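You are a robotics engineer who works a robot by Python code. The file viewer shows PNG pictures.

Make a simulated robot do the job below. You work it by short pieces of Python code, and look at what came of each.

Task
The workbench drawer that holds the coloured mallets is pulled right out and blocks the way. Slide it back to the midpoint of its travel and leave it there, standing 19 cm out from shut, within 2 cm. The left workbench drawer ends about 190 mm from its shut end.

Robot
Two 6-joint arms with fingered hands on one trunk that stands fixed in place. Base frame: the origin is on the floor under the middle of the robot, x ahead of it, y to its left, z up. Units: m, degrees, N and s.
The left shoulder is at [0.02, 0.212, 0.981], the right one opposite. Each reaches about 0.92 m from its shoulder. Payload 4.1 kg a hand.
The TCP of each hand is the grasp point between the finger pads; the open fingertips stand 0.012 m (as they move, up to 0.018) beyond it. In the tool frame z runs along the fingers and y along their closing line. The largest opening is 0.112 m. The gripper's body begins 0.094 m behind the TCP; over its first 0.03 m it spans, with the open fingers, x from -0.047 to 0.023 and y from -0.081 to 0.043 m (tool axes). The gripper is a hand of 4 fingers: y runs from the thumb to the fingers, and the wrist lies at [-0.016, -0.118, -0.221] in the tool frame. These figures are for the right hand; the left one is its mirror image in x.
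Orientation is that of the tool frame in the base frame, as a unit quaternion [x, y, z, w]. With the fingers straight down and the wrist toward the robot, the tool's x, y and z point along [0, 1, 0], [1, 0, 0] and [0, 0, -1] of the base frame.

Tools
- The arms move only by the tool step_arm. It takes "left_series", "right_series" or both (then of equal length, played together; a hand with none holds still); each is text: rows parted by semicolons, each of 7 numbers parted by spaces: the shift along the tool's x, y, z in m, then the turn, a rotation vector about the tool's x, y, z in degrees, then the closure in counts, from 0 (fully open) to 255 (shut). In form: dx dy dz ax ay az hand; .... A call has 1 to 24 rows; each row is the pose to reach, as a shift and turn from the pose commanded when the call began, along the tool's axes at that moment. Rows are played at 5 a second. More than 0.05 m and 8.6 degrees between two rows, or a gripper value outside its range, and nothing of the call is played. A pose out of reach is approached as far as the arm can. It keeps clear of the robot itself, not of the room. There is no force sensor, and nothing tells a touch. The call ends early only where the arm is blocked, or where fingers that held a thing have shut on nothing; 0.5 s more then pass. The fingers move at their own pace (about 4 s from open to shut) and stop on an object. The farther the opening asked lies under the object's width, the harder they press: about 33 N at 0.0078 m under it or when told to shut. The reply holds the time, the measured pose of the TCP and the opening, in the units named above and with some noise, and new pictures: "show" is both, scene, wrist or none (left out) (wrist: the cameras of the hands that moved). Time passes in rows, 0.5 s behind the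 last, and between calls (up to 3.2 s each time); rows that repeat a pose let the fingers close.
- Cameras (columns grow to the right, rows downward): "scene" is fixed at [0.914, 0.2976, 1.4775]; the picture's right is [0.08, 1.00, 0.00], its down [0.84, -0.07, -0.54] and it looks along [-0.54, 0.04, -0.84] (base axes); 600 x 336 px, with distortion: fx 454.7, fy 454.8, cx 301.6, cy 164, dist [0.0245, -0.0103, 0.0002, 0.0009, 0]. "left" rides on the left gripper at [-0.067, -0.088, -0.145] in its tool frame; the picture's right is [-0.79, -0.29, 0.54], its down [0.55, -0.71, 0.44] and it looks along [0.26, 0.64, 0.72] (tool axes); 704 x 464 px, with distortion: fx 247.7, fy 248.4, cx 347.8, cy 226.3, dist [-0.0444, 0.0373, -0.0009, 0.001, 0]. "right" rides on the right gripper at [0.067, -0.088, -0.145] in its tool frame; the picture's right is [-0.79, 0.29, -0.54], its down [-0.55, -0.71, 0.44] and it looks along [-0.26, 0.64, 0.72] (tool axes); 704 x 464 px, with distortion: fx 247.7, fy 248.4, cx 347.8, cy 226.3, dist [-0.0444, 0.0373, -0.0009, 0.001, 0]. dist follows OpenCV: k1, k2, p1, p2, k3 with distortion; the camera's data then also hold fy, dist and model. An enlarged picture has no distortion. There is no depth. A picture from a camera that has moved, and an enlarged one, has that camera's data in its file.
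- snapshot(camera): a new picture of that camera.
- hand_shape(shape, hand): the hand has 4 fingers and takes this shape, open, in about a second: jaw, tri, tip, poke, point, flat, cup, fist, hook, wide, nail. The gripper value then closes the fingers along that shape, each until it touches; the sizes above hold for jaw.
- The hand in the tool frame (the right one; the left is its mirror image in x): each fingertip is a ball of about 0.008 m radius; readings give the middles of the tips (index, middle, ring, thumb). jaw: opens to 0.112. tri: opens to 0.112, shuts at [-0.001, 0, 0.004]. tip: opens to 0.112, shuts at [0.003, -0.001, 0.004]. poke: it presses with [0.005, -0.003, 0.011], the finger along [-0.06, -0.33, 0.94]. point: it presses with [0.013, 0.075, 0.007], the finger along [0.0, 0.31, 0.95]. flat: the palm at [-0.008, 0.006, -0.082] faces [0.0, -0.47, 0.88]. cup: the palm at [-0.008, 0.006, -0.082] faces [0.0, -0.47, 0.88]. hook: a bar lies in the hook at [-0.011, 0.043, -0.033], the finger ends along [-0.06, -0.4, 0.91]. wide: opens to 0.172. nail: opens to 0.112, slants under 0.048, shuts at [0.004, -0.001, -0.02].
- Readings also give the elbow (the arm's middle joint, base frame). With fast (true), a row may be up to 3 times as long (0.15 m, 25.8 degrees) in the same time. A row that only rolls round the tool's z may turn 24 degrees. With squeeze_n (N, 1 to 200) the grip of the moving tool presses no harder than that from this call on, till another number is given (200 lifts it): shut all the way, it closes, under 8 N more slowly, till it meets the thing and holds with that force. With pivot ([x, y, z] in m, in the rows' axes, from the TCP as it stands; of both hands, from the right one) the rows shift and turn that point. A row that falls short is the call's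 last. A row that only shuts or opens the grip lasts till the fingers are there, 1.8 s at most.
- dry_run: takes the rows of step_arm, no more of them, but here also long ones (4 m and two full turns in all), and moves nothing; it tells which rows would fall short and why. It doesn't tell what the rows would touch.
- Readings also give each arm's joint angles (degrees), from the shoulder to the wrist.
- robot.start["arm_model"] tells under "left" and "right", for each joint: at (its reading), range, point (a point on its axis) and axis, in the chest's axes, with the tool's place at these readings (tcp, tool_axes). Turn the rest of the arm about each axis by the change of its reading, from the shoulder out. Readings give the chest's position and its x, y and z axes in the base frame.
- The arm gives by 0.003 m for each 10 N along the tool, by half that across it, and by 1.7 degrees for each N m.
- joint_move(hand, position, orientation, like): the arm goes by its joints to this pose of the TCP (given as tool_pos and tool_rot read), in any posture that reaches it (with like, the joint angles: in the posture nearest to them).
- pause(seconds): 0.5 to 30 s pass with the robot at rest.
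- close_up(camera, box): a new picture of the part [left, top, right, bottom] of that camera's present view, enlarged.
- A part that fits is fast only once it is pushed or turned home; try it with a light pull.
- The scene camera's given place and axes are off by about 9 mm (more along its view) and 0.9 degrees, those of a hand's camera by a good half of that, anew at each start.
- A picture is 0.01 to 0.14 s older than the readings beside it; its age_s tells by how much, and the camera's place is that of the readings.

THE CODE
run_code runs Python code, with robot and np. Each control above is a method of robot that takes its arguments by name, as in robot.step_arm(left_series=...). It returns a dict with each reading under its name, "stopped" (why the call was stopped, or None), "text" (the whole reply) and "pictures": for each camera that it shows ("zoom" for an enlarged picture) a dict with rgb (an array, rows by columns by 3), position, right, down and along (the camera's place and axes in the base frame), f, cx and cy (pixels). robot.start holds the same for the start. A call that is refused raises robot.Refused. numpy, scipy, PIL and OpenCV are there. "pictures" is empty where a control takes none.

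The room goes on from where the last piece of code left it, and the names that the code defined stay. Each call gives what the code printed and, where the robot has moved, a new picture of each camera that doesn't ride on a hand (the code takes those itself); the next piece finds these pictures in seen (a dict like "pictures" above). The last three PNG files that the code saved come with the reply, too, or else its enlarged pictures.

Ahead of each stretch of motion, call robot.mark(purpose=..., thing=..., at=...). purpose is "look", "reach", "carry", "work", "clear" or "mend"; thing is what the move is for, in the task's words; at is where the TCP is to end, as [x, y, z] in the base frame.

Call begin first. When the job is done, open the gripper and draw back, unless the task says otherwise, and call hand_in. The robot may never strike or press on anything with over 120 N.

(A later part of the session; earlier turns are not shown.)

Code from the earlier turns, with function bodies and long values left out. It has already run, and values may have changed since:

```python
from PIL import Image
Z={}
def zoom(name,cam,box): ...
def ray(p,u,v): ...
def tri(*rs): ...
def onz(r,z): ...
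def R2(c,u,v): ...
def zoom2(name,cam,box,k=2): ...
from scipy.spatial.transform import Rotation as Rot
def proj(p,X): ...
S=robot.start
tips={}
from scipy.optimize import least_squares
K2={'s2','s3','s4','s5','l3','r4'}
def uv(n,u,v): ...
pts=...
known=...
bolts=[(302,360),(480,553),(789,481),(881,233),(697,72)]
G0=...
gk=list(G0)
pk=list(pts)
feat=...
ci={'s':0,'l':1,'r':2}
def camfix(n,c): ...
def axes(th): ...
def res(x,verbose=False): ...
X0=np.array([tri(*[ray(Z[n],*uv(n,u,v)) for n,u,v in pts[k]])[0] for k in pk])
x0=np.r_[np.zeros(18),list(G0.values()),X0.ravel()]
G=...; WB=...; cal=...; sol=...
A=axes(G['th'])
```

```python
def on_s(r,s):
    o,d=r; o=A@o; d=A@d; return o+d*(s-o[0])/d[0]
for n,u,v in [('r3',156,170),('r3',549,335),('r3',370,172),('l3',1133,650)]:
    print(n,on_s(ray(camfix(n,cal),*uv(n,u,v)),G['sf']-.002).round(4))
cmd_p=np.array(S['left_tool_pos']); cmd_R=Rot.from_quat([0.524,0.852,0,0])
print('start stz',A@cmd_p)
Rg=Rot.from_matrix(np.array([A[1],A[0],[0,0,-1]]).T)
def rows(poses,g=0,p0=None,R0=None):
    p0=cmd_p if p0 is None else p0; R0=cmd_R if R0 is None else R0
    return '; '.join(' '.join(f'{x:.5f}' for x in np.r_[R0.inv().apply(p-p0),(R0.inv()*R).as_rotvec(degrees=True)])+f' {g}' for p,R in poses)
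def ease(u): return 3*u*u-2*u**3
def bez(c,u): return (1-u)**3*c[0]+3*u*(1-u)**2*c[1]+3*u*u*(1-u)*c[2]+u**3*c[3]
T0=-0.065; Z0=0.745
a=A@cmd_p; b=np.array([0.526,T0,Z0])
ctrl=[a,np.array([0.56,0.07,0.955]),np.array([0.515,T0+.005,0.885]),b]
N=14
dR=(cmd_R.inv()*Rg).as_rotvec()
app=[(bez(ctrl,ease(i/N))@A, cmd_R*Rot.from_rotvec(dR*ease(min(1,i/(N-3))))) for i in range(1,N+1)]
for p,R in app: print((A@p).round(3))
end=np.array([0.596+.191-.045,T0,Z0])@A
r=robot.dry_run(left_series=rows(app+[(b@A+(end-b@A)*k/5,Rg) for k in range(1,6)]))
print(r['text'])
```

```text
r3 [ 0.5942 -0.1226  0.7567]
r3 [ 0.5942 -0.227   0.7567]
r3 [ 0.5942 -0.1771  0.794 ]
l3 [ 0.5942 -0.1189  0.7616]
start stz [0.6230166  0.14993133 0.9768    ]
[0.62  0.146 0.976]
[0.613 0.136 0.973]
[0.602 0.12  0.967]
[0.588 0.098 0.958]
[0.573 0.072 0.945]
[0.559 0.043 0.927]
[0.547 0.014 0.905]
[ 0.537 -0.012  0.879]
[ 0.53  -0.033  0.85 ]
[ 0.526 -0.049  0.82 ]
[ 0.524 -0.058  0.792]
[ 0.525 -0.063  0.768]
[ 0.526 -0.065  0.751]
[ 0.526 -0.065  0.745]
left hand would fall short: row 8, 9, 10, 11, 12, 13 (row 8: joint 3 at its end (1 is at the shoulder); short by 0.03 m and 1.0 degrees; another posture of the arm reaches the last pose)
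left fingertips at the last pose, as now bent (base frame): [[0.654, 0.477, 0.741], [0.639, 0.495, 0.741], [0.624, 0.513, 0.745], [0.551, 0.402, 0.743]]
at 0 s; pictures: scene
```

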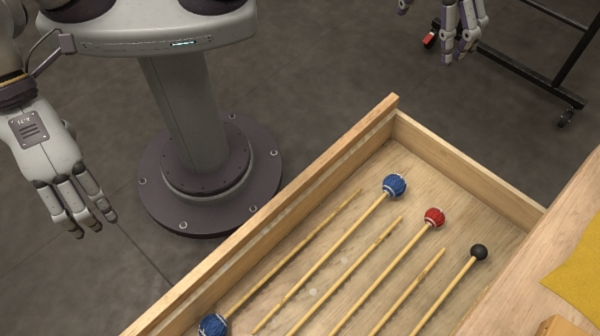

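```python
M=S['arm_model']['left']; chest=np.array([0,0,0.98])
def fk(q,M=M):
    R=np.eye(3); t=np.zeros(3); pp=[]
    for i in range(7):
        p=np.array(M['point'][i]); pp.append(R@p+t+chest)
        ax=np.array(M['axis'][i]); 
        if not ax.any(): continue
        Ri=Rot.from_rotvec(ax/np.linalg.norm(ax)*np.radians(q[i]-M['at'][i])).as_matrix()
        t=R@(p-Ri@p)+t; R=R@Ri
    return R@np.array(M['tcp'])+t+chest, Rot.from_matrix(R@np.array(M['tool_axes']).T), pp
idx=[0,1,3,4,5,6]
def ik(p,R,q0):
    def f(x):
        q=np.zeros(7); q[idx]=x; pp,RR,_=fk(q); return np.r_[pp-p,.3*(RR*R.inv()).as_rotvec()]
    s=least_squares(f,np.array(q0)[idx]); q=np.zeros(7); q[idx]=s.x; return q,np.linalg.norm(s.fun)
q=M['at']
for p,R in app:
    q,e=ik(p,R,q); print((A@p).round(3),q.round(0),round(e,4),fk(q)[2][3].round(2))
print()
for t_ in (-.065,-.177,-.29):
  for pitch in (0,10,20):
    R=Rg*Rot.from_rotvec([np.radians(pitch),0,0])
    out=[]
    for s_ in (.526,.742):
        q,e=ik(np.array([s_,t_,.76])@A,R,M['at']); out.append((q.round(0),round(e,3),(A@fk(q)[2][5]).round(2)))
    print(t_,pitch,out)
```

```text
[0.62  0.146 0.976] [ 29.  -4.   0. 126. -49.  15.  35.] 0.0 [0.03 0.34 1.33]
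[0.613 0.136 0.973] [ 29.  -5.   0. 130. -60.  14.  47.] 0.0 [0.02 0.34 1.33]
[0.602 0.12  0.967] [ 28.  -5.   0. 134. -76.  14.  64.] 0.0 [0.02 0.34 1.33]
[0.588 0.098 0.958] [ 27.  -5.   0. 138. -92.  16.  83.] 0.0 [0.02 0.34 1.33]
[0.573 0.072 0.945] [  24.   -4.    0.  141. -104.   20.   99.] 0.0 [0.03 0.34 1.33]
[0.559 0.043 0.927] [  20.   -1.    0.  144. -111.   25.  112.] 0.0 [0.05 0.35 1.33]
[0.547 0.014 0.905] [  15.    3.    0.  147. -116.   31.  124.] 0.0 [0.08 0.35 1.32]
[ 0.537 -0.012  0.879] [  12.    9.    0.  148. -120.   37.  135.] 0.0 [0.11 0.35 1.31]
[ 0.53  -0.033  0.85 ] [  10.   15.    0.  149. -124.   42.  144.] 0.0 [0.15 0.35 1.3 ]
[ 0.526 -0.049  0.82 ] [   9.   22.    0.  148. -128.   46.  151.] 0.0 [0.19 0.35 1.28]
[ 0.524 -0.058  0.792] [  10.   28.    0.  148. -132.   49.  157.] 0.0 [0.22 0.35 1.26]
[ 0.525 -0.063  0.768] [  11.   32.    0.  147. -136.   52.  160.] 0.0 [0.24 0.36 1.24]
[ 0.526 -0.065  0.751] [  13.   35.    0.  146. -138.   53.  162.] 0.0 [0.26 0.36 1.23]
[ 0.526 -0.065  0.745] [  13.   36.    0.  146. -139.   54.  163.] 0.0 [0.26 0.36 1.22]

-0.065 0 [(array([  12.,   34.,    0.,  147., -137.,   52.,  161.]), np.float64(0.0), array([ 0.41, -0.05,  0.98])), (array([  21.,   42.,    0.,  106., -118.,   30.,  126.]), np.float64(0.0), array([ 0.62, -0.05,  0.98]))]
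-0.065 10 [(array([  12.,   31.,    0.,  141., -125.,   38.,  148.]), np.float64(0.0), array([ 0.45, -0.05,  1.  ])), (array([ 18.,  44.,   0.,  97., -82.,  27.,  92.]), np.float64(0.0), array([ 0.66, -0.05,  1.  ]))]
-0.065 20 [(array([  11.,   31.,    0.,  135., -103.,   28.,  127.]), np.float64(0.0), array([ 0.49, -0.05,  1.01])), (array([ 16.,  49.,   0.,  80., -45.,  37.,  57.]), np.float64(0.0), array([ 0.71, -0.05,  1.01]))]
-0.177 0 [(array([  -4.,   42.,    0.,  132., -117.,   50.,  155.]), np.float64(0.0), array([ 0.41, -0.16,  0.98])), (array([  9.,  52.,   0.,  93., -99.,  35., 114.]), np.float64(0.0), array([ 0.62, -0.16,  0.98]))]
-0.177 10 [(array([  -3.,   40.,    0.,  127., -103.,   39.,  140.]), np.float64(0.0), array([ 0.45, -0.16,  1.  ])), (array([  7.,  55.,   0.,  80., -67.,  36.,  84.]), np.float64(0.0), array([ 0.66, -0.16,  1.  ]))]
-0.177 20 [(array([ -3.,  41.,   0., 120., -80.,  32., 117.]), np.float64(0.0), array([ 0.49, -0.16,  1.01])), (array([  6.,  61.,   0.,  59., -40.,  49.,  56.]), np.float64(0.0), array([ 0.71, -0.16,  1.01]))]
-0.29 0 [(array([-16.,  53.,   0., 112., -97.,  49., 142.]), np.float64(0.0), array([ 0.41, -0.27,  0.98])), (array([ -2.,  66.,   0.,  66., -76.,  43.,  96.]), np.float64(0.0), array([ 0.62, -0.27,  0.98]))]
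-0.29 10 [(array([-15.,  52.,   0., 106., -81.,  42., 125.]), np.float64(0.0), array([ 0.45, -0.27,  1.  ])), (array([ -2.,  74.,   0.,  41., -49.,  53.,  66.]), np.float64(0.0), array([ 0.66, -0.27,  1.  ]))]
-0.29 20 [(array([-14.,  53.,   0.,  97., -59.,  40., 103.]), np.float64(0.0), array([ 0.49, -0.27,  1.01])), (array([ -1.,  81.,   0.,  20., -34.,  66.,  51.]), np.float64(0.021), array([ 0.68, -0.26,  1.01]))]
at 0 s; pictures: none, as the robot has not moved
```

```python
Rp=Rg*Rot.from_rotvec([np.radians(10),0,0])
print(A@Rp.apply([0,0,1]),A@Rp.apply([0,1,0]))
T0=-0.072; Z0=0.71
b=np.array([0.518,T0,Z0])
ctrl=[a,np.array([0.565,0.05,0.945]),np.array([0.508,T0,0.875]),b]
N=16
dR=(cmd_R.inv()*Rp).as_rotvec()
app=[(bez(ctrl,ease(i/N))@A, cmd_R*Rot.from_rotvec(dR*ease(min(1,i/(N-4))))) for i in range(1,N+1)]
q=M['at']
for p,R in app:
    q,e=ik(p,R,q); print((A@p).round(3),q.round(0),round(e,4),'front-low corner',(A@(p+R.apply([0.05,.045,-.013]))).round(3),'knuckle',(A@(p+R.apply([0.01,.045,-.075]))).round(3))
end=np.array([0.596+.191-.058,T0,Z0])@A
r=robot.dry_run(left_series=rows(app+[(b@A+(end-b@A)*k/5,Rp) for k in range(1,6)]))
print(r['text'])
```

```text
[-1.73648178e-01  2.04737268e-18 -9.84807753e-01] [ 9.84807753e-01 -2.02882426e-17 -1.73648178e-01]
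[0.621 0.147 0.976] [ 29.  -4.   0. 126. -48.  16.  34.] 0.0 front-low corner [0.677 0.184 0.989] knuckle [0.667 0.145 1.051]
[0.616 0.137 0.972] [ 28.  -4.   0. 128. -55.  16.  42.] 0.0 front-low corner [0.671 0.175 0.985] knuckle [0.663 0.136 1.047]
[0.607 0.122 0.967] [ 27.  -4.   0. 130. -64.  17.  53.] 0.0 front-low corner [0.662 0.161 0.979] knuckle [0.655 0.122 1.041]
[0.596 0.102 0.959] [ 24.  -4.   0. 133. -73.  18.  66.] 0.0 front-low corner [0.65  0.143 0.97 ] knuckle [0.646 0.103 1.032]
[0.584 0.079 0.948] [ 21.  -2.   0. 136. -81.  21.  78.] 0.0 front-low corner [0.637 0.121 0.958] knuckle [0.634 0.081 1.02 ]
[0.57  0.053 0.933] [ 17.  -0.   0. 138. -86.  24.  89.] 0.0 front-low corner [0.622 0.097 0.942] knuckle [0.623 0.057 1.004]
[0.557 0.027 0.915] [ 14.   3.   0. 140. -91.  27. 100.] 0.0 front-low corner [0.608 0.072 0.923] knuckle [0.611 0.032 0.985]
[0.545 0.001 0.893] [ 11.   7.   0. 142. -96.  30. 110.] 0.0 front-low corner [0.595 0.048 0.9  ] knuckle [0.6   0.008 0.962]
[ 0.535 -0.021  0.868] [   9.   12.    0.  143. -101.   32.  120.] 0.0 front-low corner [0.583 0.027 0.874] knuckle [ 0.59  -0.013  0.936]
[ 0.527 -0.04   0.84 ] [   8.   17.    0.  143. -107.   34.  129.] 0.0 front-low corner [0.574 0.009 0.845] knuckle [ 0.583 -0.031  0.907]
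[ 0.521 -0.054  0.81 ] [   9.   22.    0.  143. -114.   35.  138.] 0.0 front-low corner [ 0.568 -0.004  0.815] knuckle [ 0.578 -0.044  0.876]
[ 0.518 -0.064  0.781] [  10.   27.    0.  143. -121.   37.  145.] 0.0 front-low corner [ 0.565 -0.014  0.786] knuckle [ 0.575 -0.054  0.847]
[ 0.517 -0.069  0.753] [  12.   32.    0.  142. -127.   39.  151.] 0.0 front-low corner [ 0.563 -0.019  0.758] knuckle [ 0.574 -0.059  0.819]
[ 0.517 -0.071  0.731] [  13.   36.    0.  141. -131.   41.  155.] 0.0 front-low corner [ 0.564 -0.021  0.736] knuckle [ 0.574 -0.061  0.797]
[ 0.518 -0.072  0.716] [  14.   39.    0.  141. -134.   42.  157.] 0.0 front-low corner [ 0.564 -0.022  0.721] knuckle [ 0.575 -0.062  0.782]
[ 0.518 -0.072  0.71 ] [  15.   40.    0.  140. -135.   43.  158.] 0.0 front-low corner [ 0.565 -0.022  0.715] knuckle [ 0.575 -0.062  0.776]
every row is in reach
left fingertips at the last pose, as now bent (base frame): [[0.647, 0.463, 0.695], [0.633, 0.48, 0.695], [0.618, 0.498, 0.699], [0.546, 0.389, 0.719]]
at 0 s; pictures: scene
```

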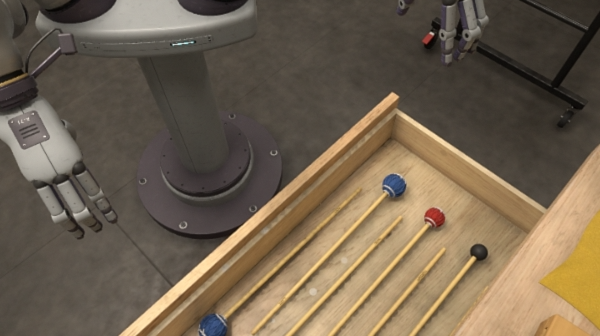

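```python
robot.mark(purpose='reach',thing='left workbench drawer with the coloured mallets',at=[float(x) for x in (b@A).round(4)])
r=robot.hand_shape(shape='fist',hand='left')
print(r['text'])
zoom2('s6','scene',[360,0,520,90])
p=robot.snapshot(camera='left')['pictures']['left']; Image.fromarray(p['rgb']).save('left1.png')
```

```text
time: 1.6
left_tool_pos: [0.367, 0.5253, 0.9769]
left_tool_rot: [0.524, 0.852, 0.0, -0.001]
left_grip_width: 0.0
left_shape: fist
left_fingertips: [[-0.0049, -0.0212, -0.0483], [0.0107, -0.0216, -0.042], [0.0266, -0.0258, -0.0468], [-0.0229, 0.0246, -0.0243]]
left_joint angles: [29.8, -3.7, 0.0, 124.4, -44.9, 15.8, 29.7]
left_elbow: [0.0313, 0.3434, 1.3298]
right_tool_pos: [0.5672, 0.0002, 0.9059]
right_tool_rot: [0.524, 0.852, 0.0, 0.0]
right_grip_width: 0.1115
right_shape: jaw
right_fingertips: [[0.0118, 0.063, 0.0038], [-0.0111, 0.0637, 0.0046], [-0.0336, 0.0639, -0.0001], [0.0, -0.0639, 0.0019]]
right_joint angles: [-23.6, 37.3, 0.0, 110.6, -80.4, 13.6, 67.5]
right_elbow: [0.2544, -0.2119, 1.2753]
chest position: [-0.0004, 0.0003, 0.9799]
chest axes: [[1.0, 0.0, 0.0], [0.0, 1.0, 0.0], [0.0, 0.0, 1.0]]
s6 (332, 600, 3) 1678.9 -207.9 603.2
at 2 s; pictures: scene, s6.png, left1.png
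```

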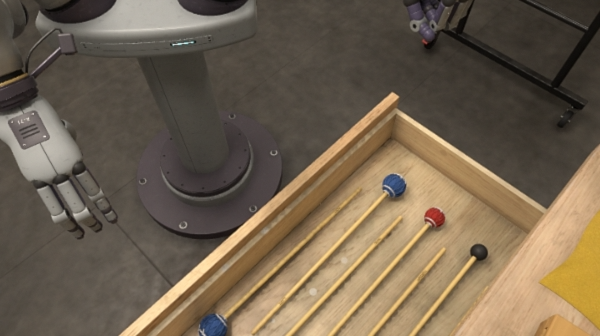

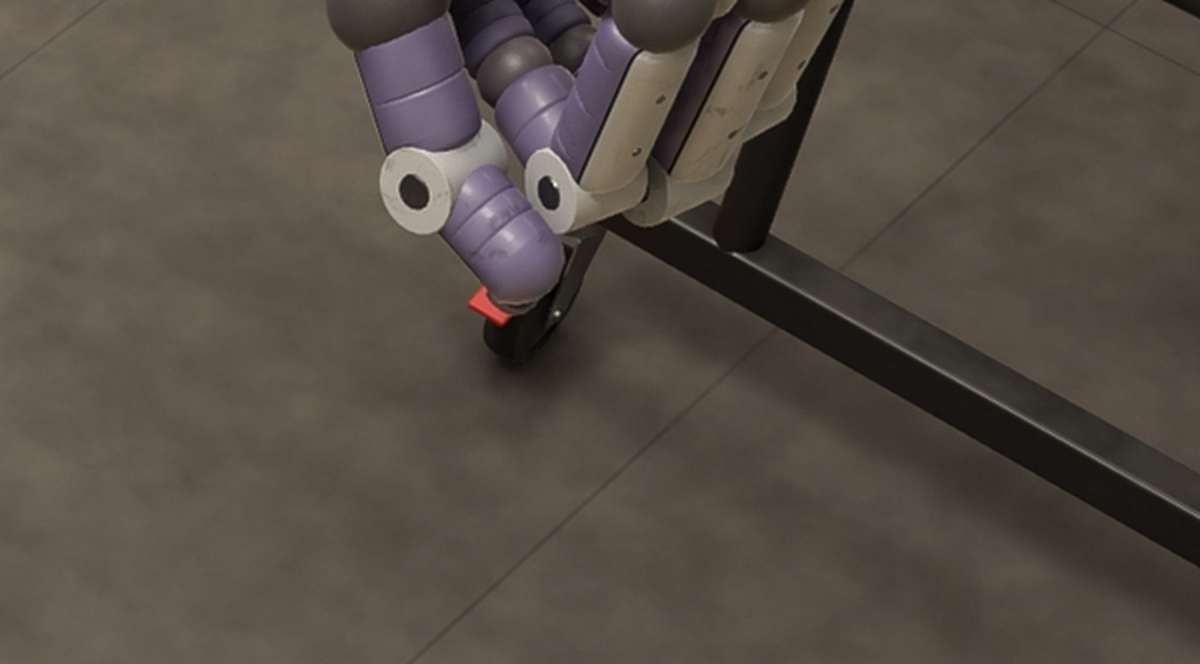

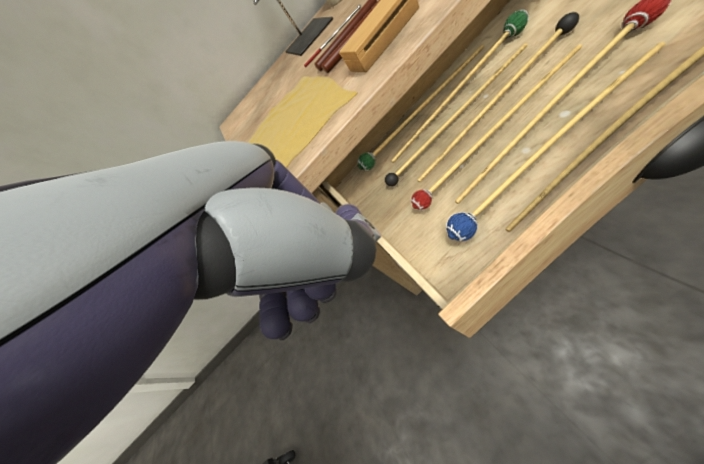

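```python
r=robot.step_arm(left_series=rows(app),show='both')
print(r['stopped']); print(r['text'])
cmd_p,cmd_R=app[-1]
print('stz',A@np.array(r['left_tool_pos']),(Rot.from_quat(r['left_tool_rot'])*Rp.inv()).as_rotvec(degrees=True))
Image.fromarray(r['pictures']['left']['rgb']).save('left2.png')
zoom2('s7','scene',[220,70,420,200])
zoom2('r5','right',[0,0,240,240])
```

```text
None
time: 5.2
left_tool_pos: [0.435, 0.2919, 0.7107]
left_tool_rot: [0.409, 0.908, -0.08, -0.035]
left_grip_width: 0.0
left_shape: fist
left_fingertips: [[-0.0065, -0.0204, -0.048], [0.011, -0.0239, -0.0496], [0.0265, -0.0284, -0.0564], [-0.0274, 0.0166, -0.0238]]
left_joint angles: [15.3, 39.4, 0.0, 140.3, -135.3, 42.6, 157.6]
left_elbow: [0.2751, 0.3664, 1.2044]
right_tool_pos: [0.5672, 0.0001, 0.9059]
right_tool_rot: [0.524, 0.852, 0.0, 0.0]
right_grip_width: 0.1115
right_shape: jaw
right_fingertips: [[0.0118, 0.063, 0.0038], [-0.0111, 0.0637, 0.0046], [-0.0336, 0.0639, -0.0001], [0.0, -0.0639, 0.0019]]
right_joint angles: [-23.6, 37.3, 0.0, 110.6, -80.4, 13.6, 67.5]
right_elbow: [0.2544, -0.2119, 1.2753]
left joints allow a turn about the tool's z of: [20.0, -110.0]
chest position: [-0.0004, 0.0003, 0.9799]
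chest axes: [[1.0, 0.0, 0.0], [0.0, 1.0, 0.0], [0.0, 0.0, 1.0]]
stz [ 0.51917942 -0.06988087  0.7107    ] [-0.09503809 -0.05525401 -0.01687139]
s7 (332, 600, 3) 1161.9 253.2 239.8
r5 (461, 704, 3) 474.1 776.1 433.7
at 5 s; pictures: scene, left2.png, s7.png, r5.png
```

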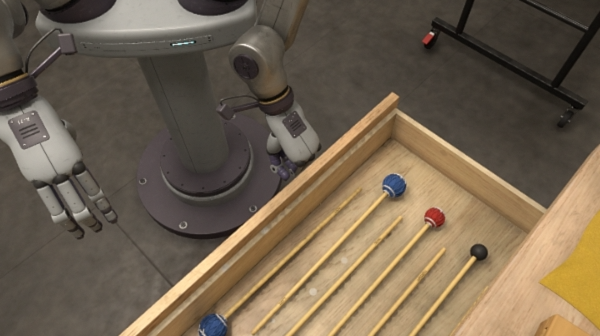

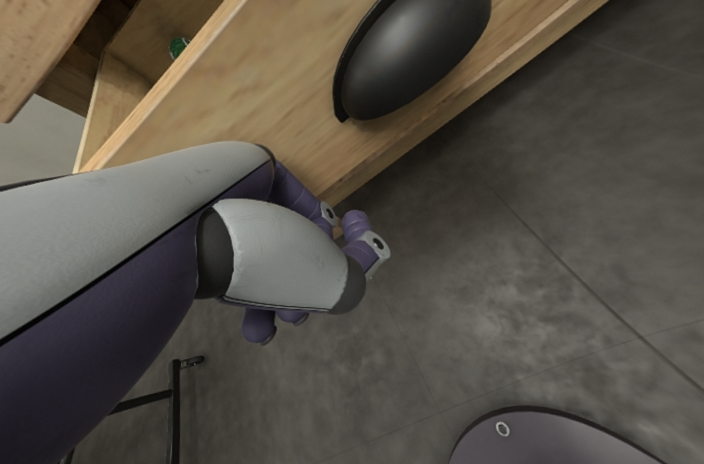

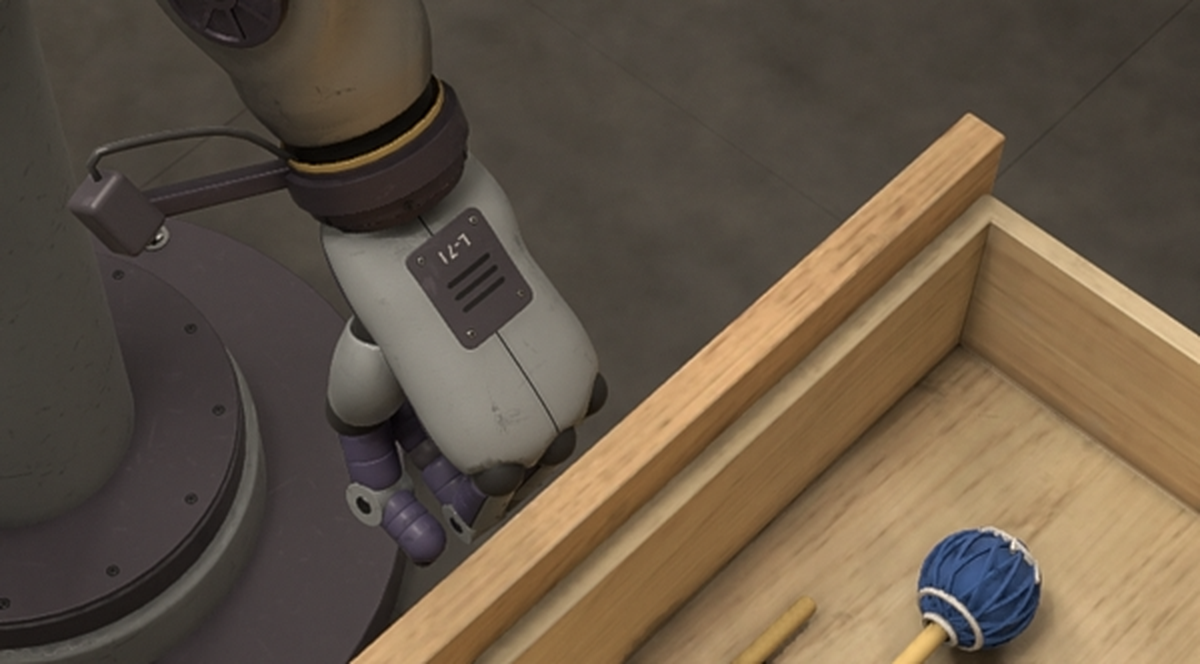

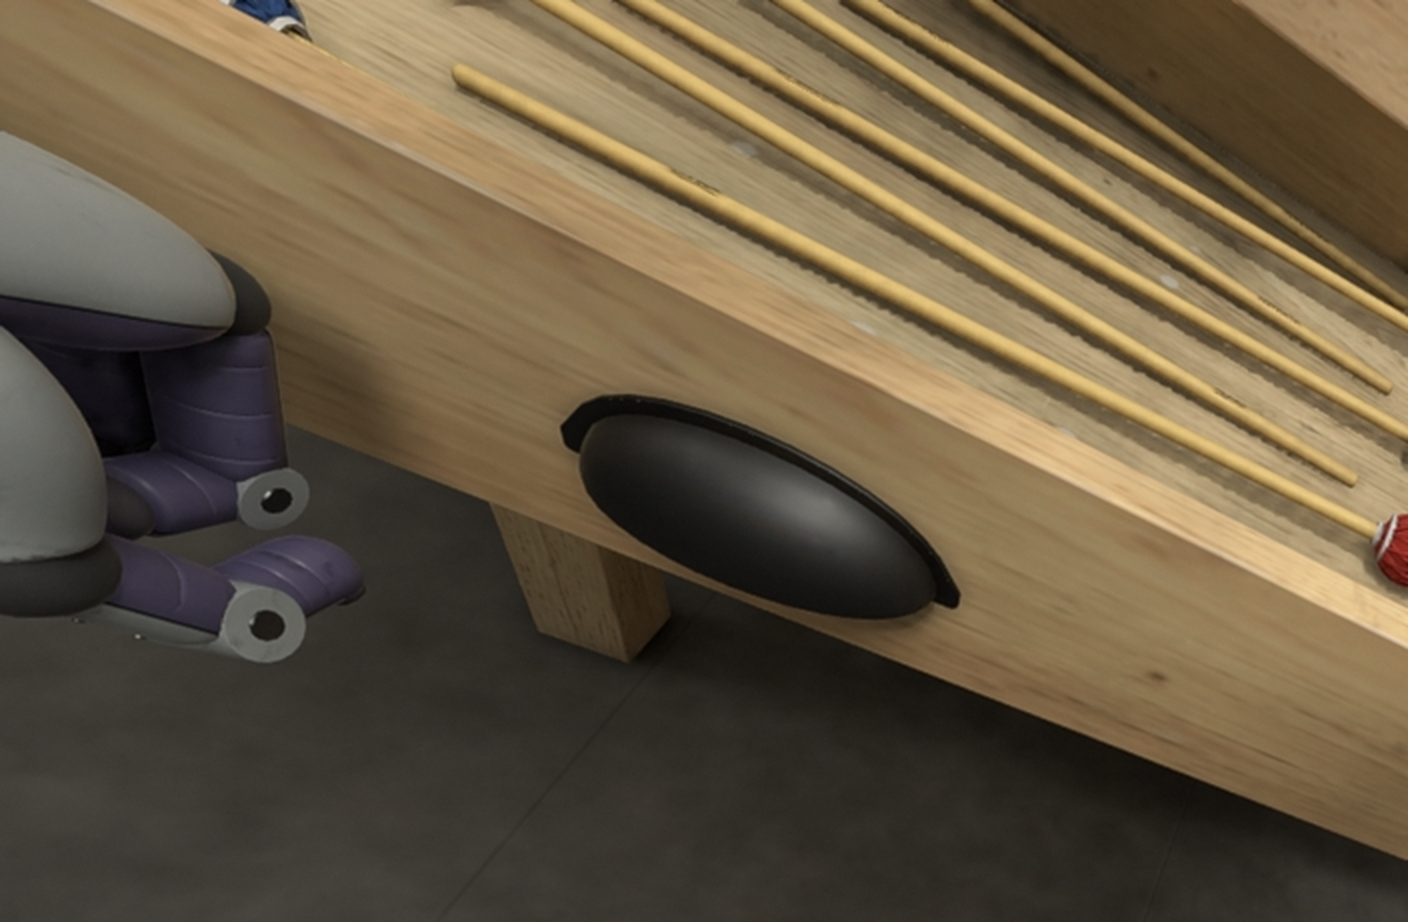

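```python
K2|={'s7','r5','s6'}
def RC(n,u,v): return ray(camfix(n,cal),*uv(n,u,v))
for nm,o1,o2 in [('idx MCP',(495,467),(226,292)),('idx PIP',(457,522),(276,500)),('thumb IP',(363,504),(266,624))]:
    X,e=tri(RC('s7',*o1),RC('r5',*o2)); print(nm,(A@X).round(4),e,Rp.inv().apply(X-np.array(r['left_tool_pos'])).round(4))
print('corner',A@onz(RC('s7',969,113),G['zt']))
v=np.array([2,4,4,4,4,4,5,7,9.5,12,14,15.5,16,16,16,15.5,14.5,13,11,9,7,4.5,2.5,1]); print(v.sum(),len(v))
D=0.210
ds=np.cumsum(v)/v.sum()*D
push=[(cmd_p+A[0]*d,Rp) for d in ds]
print(robot.dry_run(left_series=rows(push))['text'])
```

```text
idx MCP [ 0.5641 -0.084   0.7959] [0.0013, 0.0013] [-0.0141  0.0294 -0.0917]
idx PIP [ 0.5478 -0.0879  0.7465] [0.0, 0.0] [-0.018   0.022  -0.0402]
thumb IP [ 0.5153 -0.1049  0.7437] [0.0006, 0.0006] [-0.035  -0.0096 -0.0318]
corner [0.59604915 0.13572154 0.82711384]
211.0 24
every row is in reach
left fingertips at the last pose, as now bent (base frame): [[0.588, 0.418, 0.761], [0.574, 0.429, 0.764], [0.561, 0.439, 0.77], [0.626, 0.424, 0.731]]
at 5 s; pictures: scene
```

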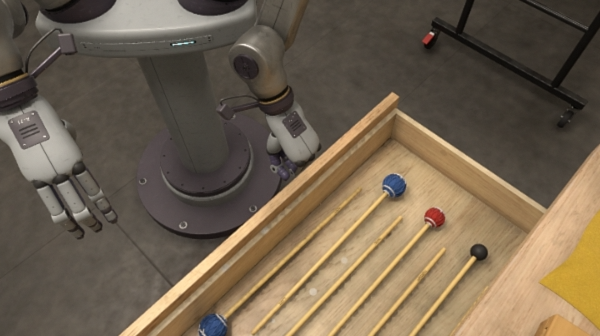

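```python
robot.mark(purpose='work',thing='left workbench drawer with the coloured mallets',at=[float(x) for x in push[-1][0].round(4)])
r=robot.step_arm(left_series=rows(push),show='both')
print(r['stopped']); print(r['text'])
cmd_p,cmd_R=push[-1]
print('stz',A@np.array(r['left_tool_pos']),(Rot.from_quat(r['left_tool_rot'])*Rp.inv()).as_rotvec(degrees=True))
Image.fromarray(r['pictures']['left']['rgb']).save('left3.png')
zoom2('s8','scene',[220,130,600,336])
zoom2('r6','right',[60,0,460,260])
K2|={'s8','r6'}
```

```text
None
time: 10.5
left_tool_pos: [0.5926, 0.4289, 0.7095]
left_tool_rot: [0.409, 0.909, -0.072, -0.029]
left_grip_width: 0.0
left_shape: fist
left_fingertips: [[-0.0056, -0.0185, -0.047], [0.011, -0.0239, -0.0496], [0.0265, -0.0284, -0.0564], [-0.0265, 0.0169, -0.0261]]
left_joint angles: [21.1, 48.5, 0.0, 100.8, -102.9, 25.9, 112.5]
left_elbow: [0.3015, 0.3866, 1.1504]
right_tool_pos: [0.567, 0.0001, 0.906]
right_tool_rot: [0.524, 0.852, 0.0, 0.0]
right_grip_width: 0.1115
right_shape: jaw
right_fingertips: [[0.0118, 0.063, 0.0038], [-0.0111, 0.0637, 0.0046], [-0.0336, 0.0639, -0.0001], [0.0, -0.0639, 0.0019]]
right_joint angles: [-23.6, 37.3, 0.0, 110.6, -80.4, 13.6, 67.5]
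right_elbow: [0.2544, -0.2119, 1.2753]
left joints allow a turn about the tool's z of: [30.0, -80.0]
chest position: [-0.0005, 0.0002, 0.9799]
chest axes: [[1.0, -0.0001, 0.0002], [0.0001, 1.0, 0.0001], [-0.0002, -0.0001, 1.0]]
stz [ 0.72799285 -0.07180795  0.7095    ] [ 0.46580095 -1.0590167   0.05185016]
s8 (332, 600, 3) 723.8 129.7 56.6
r6 (461, 704, 3) 436.3 504.5 400.4
at 10 s; pictures: scene, left3.png, s8.png, r6.png
```

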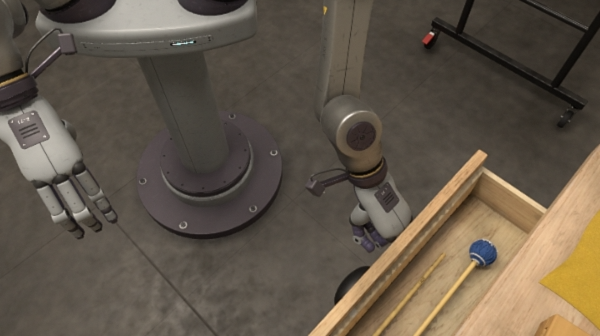

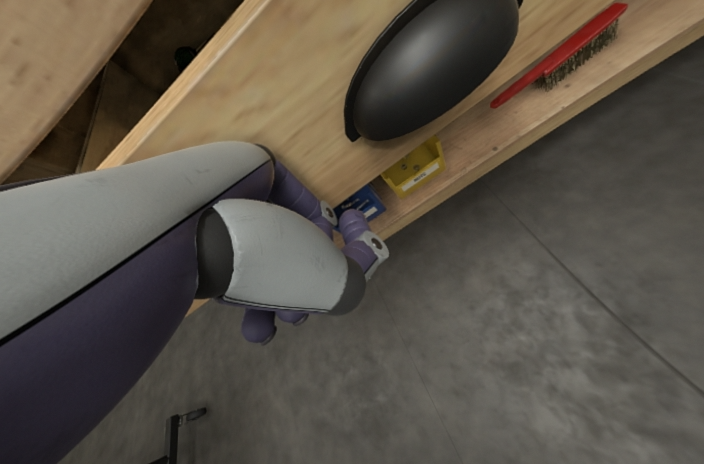

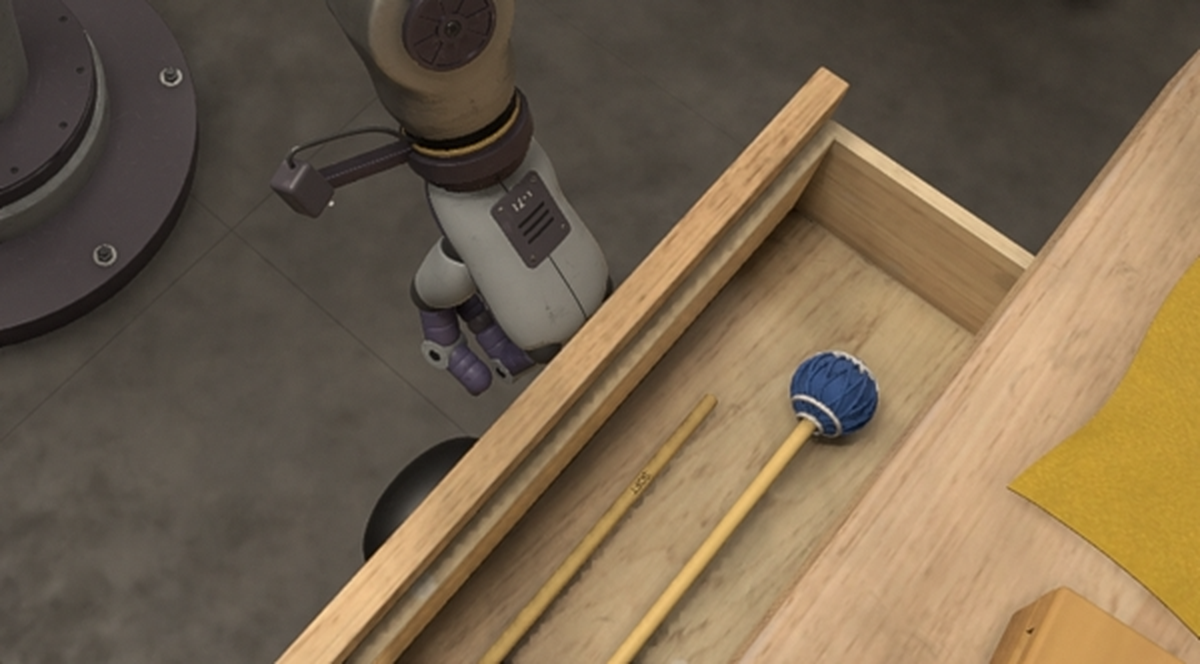

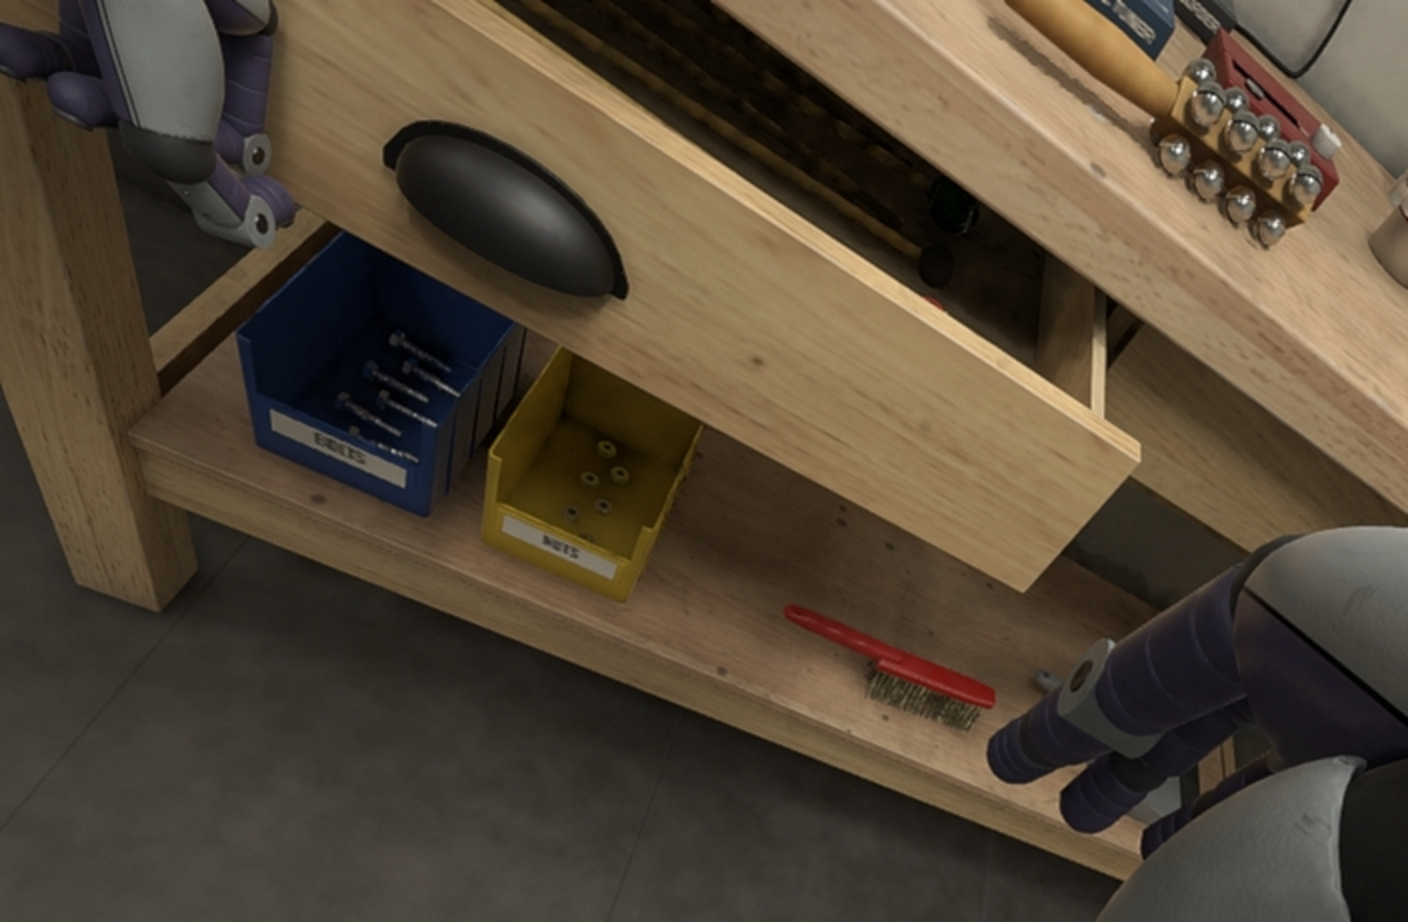

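```python
print('corner L',A@onz(RC('s8',823,66),G['zt']))
print('corner R top',A@onz(RC('r6',1140,462),G['zt']))
print('corner R bot',A@onz(RC('r6',1024,592),G['zb']), 'before',A@onz(RC('r4',1195,843),G['zb']))
print('neighbour bottom',A@onz(RC('r6',1130,476),G['zb']),A@onz(RC('r6',1252,552),G['zb']))
print('blue',A@onz(RC('s8',834,394),.7453),'e1',A@onz(RC('s8',712,397),.7271))
print('leg foot',A@onz(RC('r6',160,611),0),A@onz(RC('r6',76,584),0),A@onz(RC('r6',197,570),0))
zoom2('r7','right',[340,70,440,180]); K2.add('r7')
```

```text
corner L [0.78459983 0.13685825 0.82711384]
corner R top [ 0.78546725 -0.48781376  0.82711384]
corner R bot [ 0.78678863 -0.4886209   0.7094057 ] before [ 0.5960511  -0.48817731  0.7094057 ]
neighbour bottom [ 0.98194577 -0.5796492   0.7094057 ] [ 0.98504509 -0.71767382  0.7094057 ]
blue [0.89345109 0.02422577 0.7453    ] e1 [ 0.84679486 -0.01335492  0.7271    ]
leg foot [0.97726365 0.14619314 0.        ] [0.97454304 0.21347014 0.        ] [1.04146647 0.14501102 0.        ]
r7 (461, 704, 3) 1025.8 175.7 652.1
at 10 s; pictures: r7.png
```

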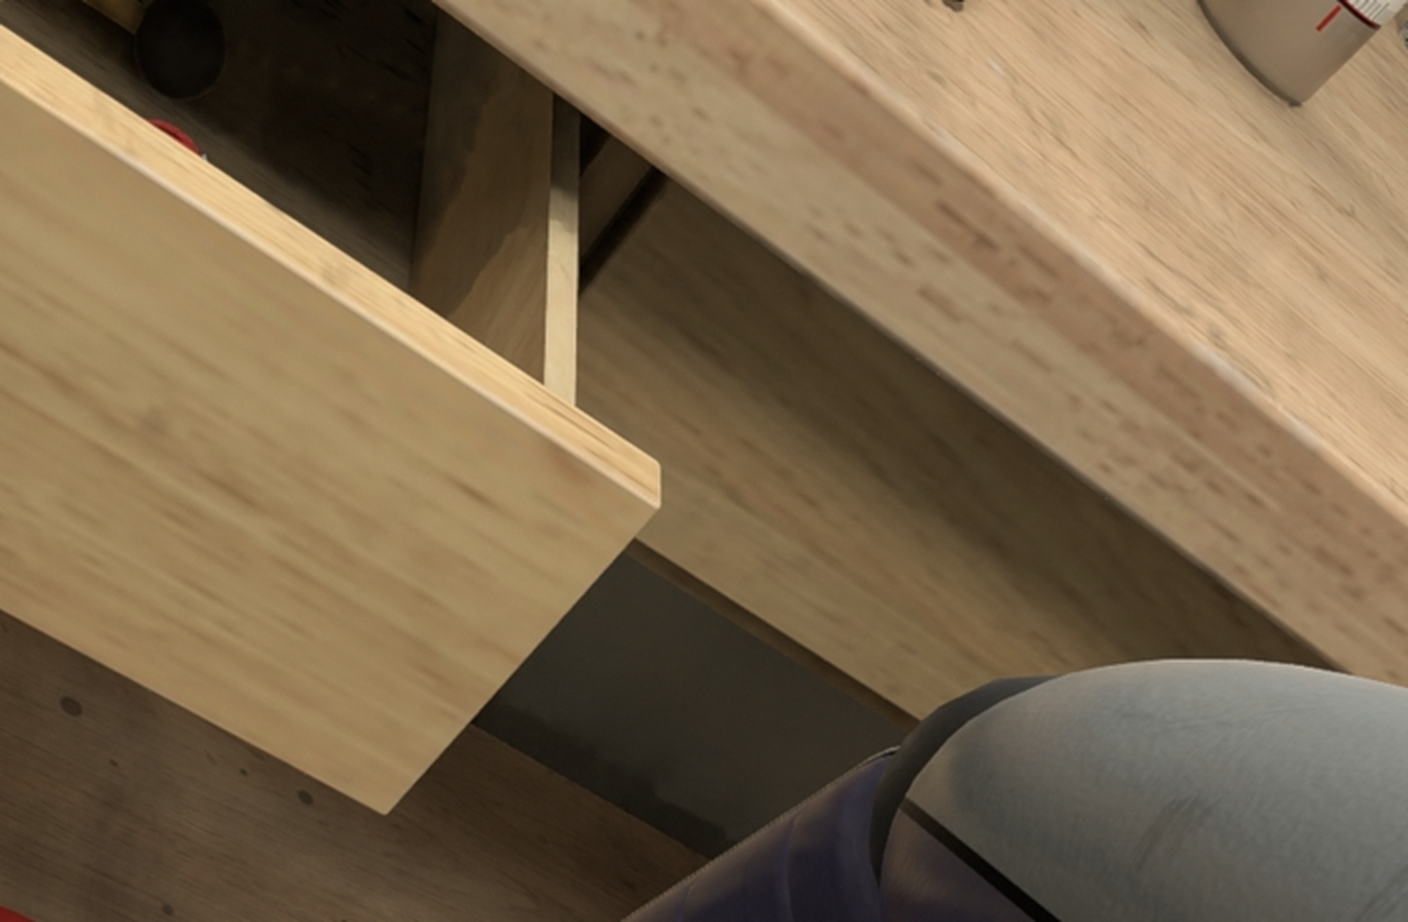

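```python
N=8
back=[(cmd_p+np.array([-.13*ease(i/N),0,.04*ease(i/N)**2])@A,Rp) for i in range(1,N+1)]
dr=robot.dry_run(left_series=rows(back)); print(dr['text'])
if 'every row is in reach' in dr['text']:
    robot.mark(purpose='clear',thing='left workbench drawer with the coloured mallets',at=[float(x) for x in back[-1][0].round(4)])
    r=robot.step_arm(left_series=rows(back)); print(r['stopped'])
    cmd_p,cmd_R=back[-1]
    if r['stopped'] is None:
        r=robot.hand_shape(shape='jaw',hand='left'); print(r['text'])
zoom2('s9','scene',[220,130,600,336])
zoom2('r8','right',[60,0,460,260]); K2|={'s9','r8'}
```

```text
every row is in reach
left fingertips at the last pose, as now bent (base frame): [[0.491, 0.333, 0.8], [0.477, 0.342, 0.804], [0.464, 0.352, 0.81], [0.528, 0.339, 0.773]]
None
time: 13.5
left_tool_pos: [0.4959, 0.3442, 0.7518]
left_tool_rot: [0.41, 0.908, -0.079, -0.036]
left_grip_width: 0.1009
left_shape: jaw
left_fingertips: [[-0.0103, 0.0578, 0.0047], [0.012, 0.0577, 0.0054], [0.0339, 0.0585, 0.0023], [-0.0048, -0.0626, 0.0019]]
left_joint angles: [16.0, 35.3, 0.0, 128.0, -118.9, 32.4, 136.2]
left_elbow: [0.2551, 0.3712, 1.222]
right_tool_pos: [0.5672, 0.0002, 0.9059]
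right_tool_rot: [0.524, 0.852, 0.0, 0.0]
right_grip_width: 0.1115
right_shape: jaw
right_fingertips: [[0.0118, 0.063, 0.0038], [-0.0111, 0.0637, 0.0046], [-0.0336, 0.0639, -0.0001], [0.0, -0.0639, 0.0019]]
right_joint angles: [-23.6, 37.3, 0.0, 110.6, -80.4, 13.6, 67.5]
right_elbow: [0.2544, -0.2119, 1.2753]
chest position: [-0.0004, 0.0003, 0.9799]
chest axes: [[1.0, 0.0, 0.0], [0.0, 1.0, 0.0], [0.0, 0.0, 1.0]]
s9 (332, 600, 3) 723.8 129.7 56.6
r8 (461, 704, 3) 436.3 504.5 400.4
at 14 s; pictures: scene, s9.png, r8.png
```

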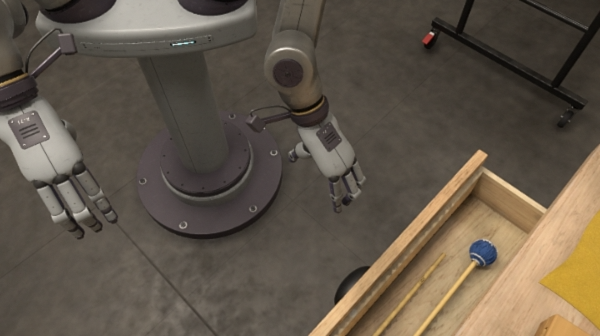

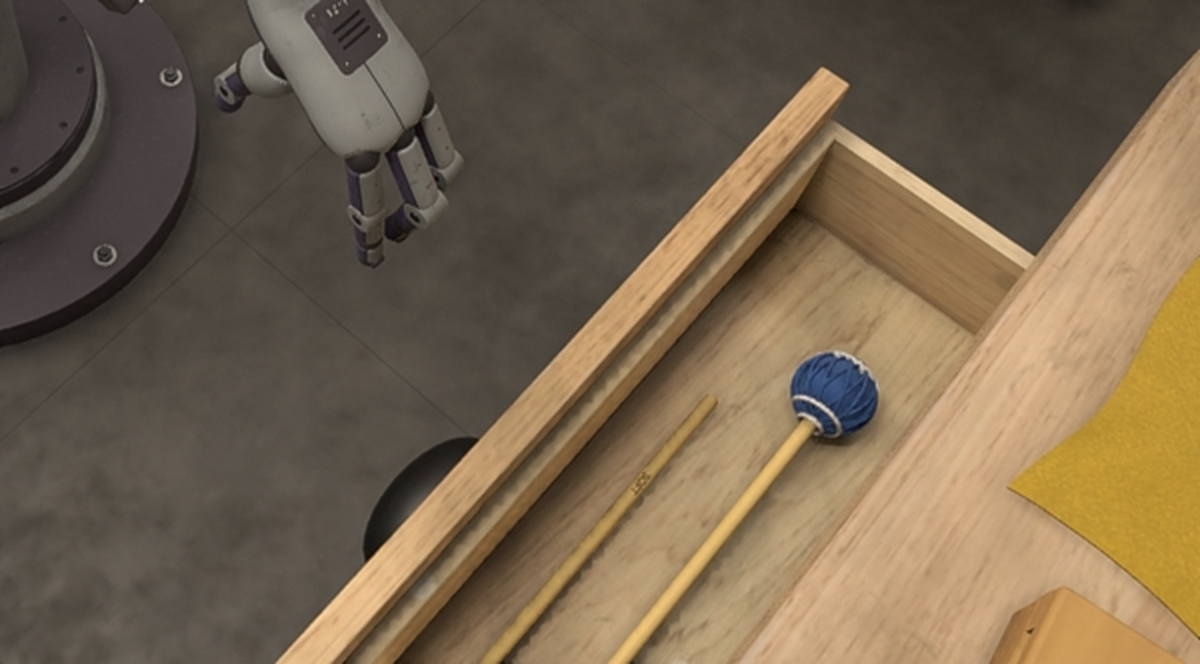

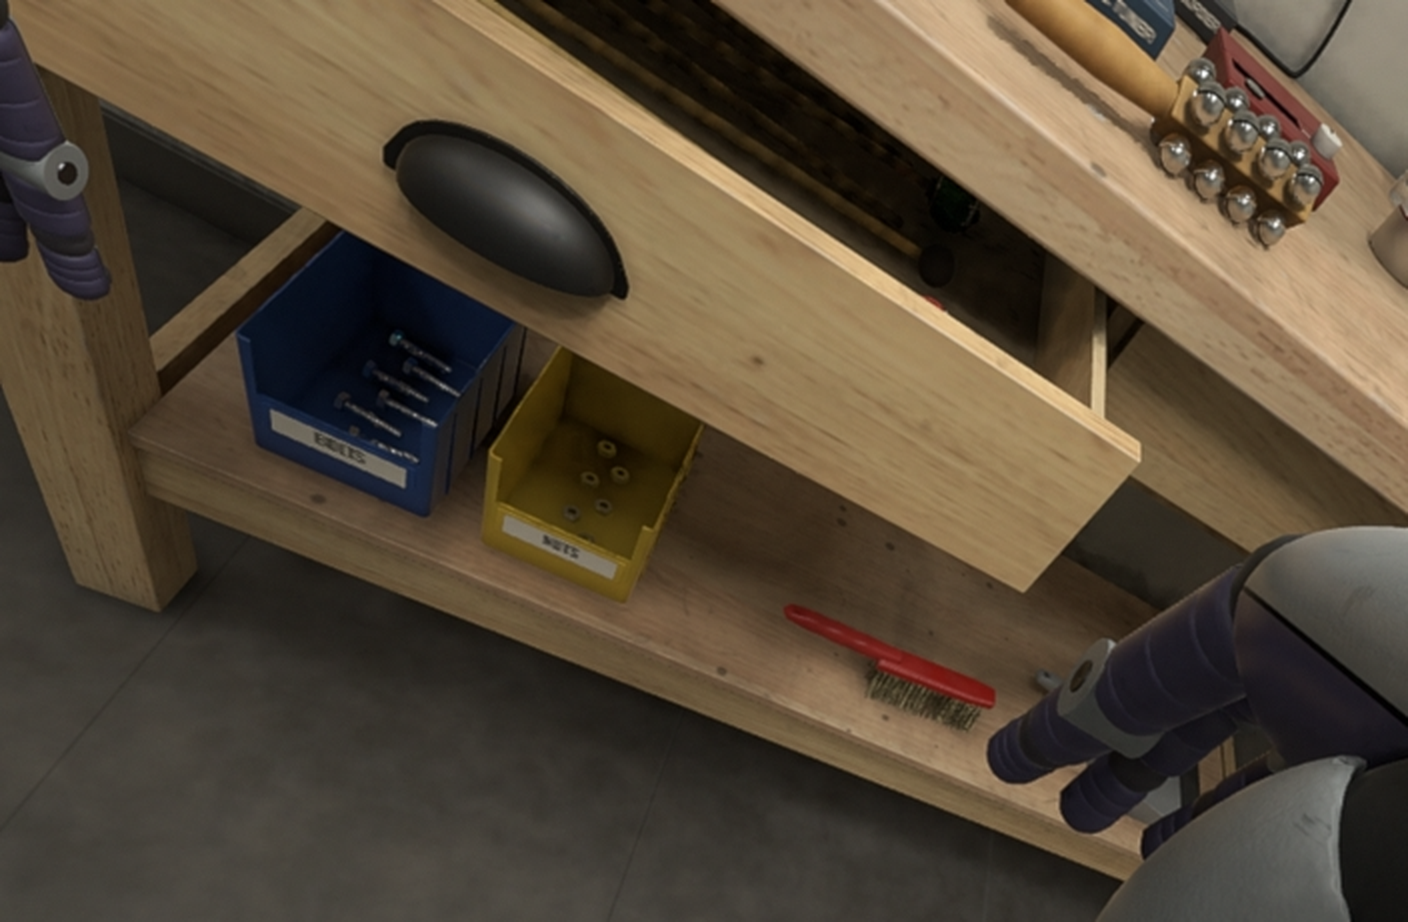

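Request:
hand_in()

```text
Handed in.
```

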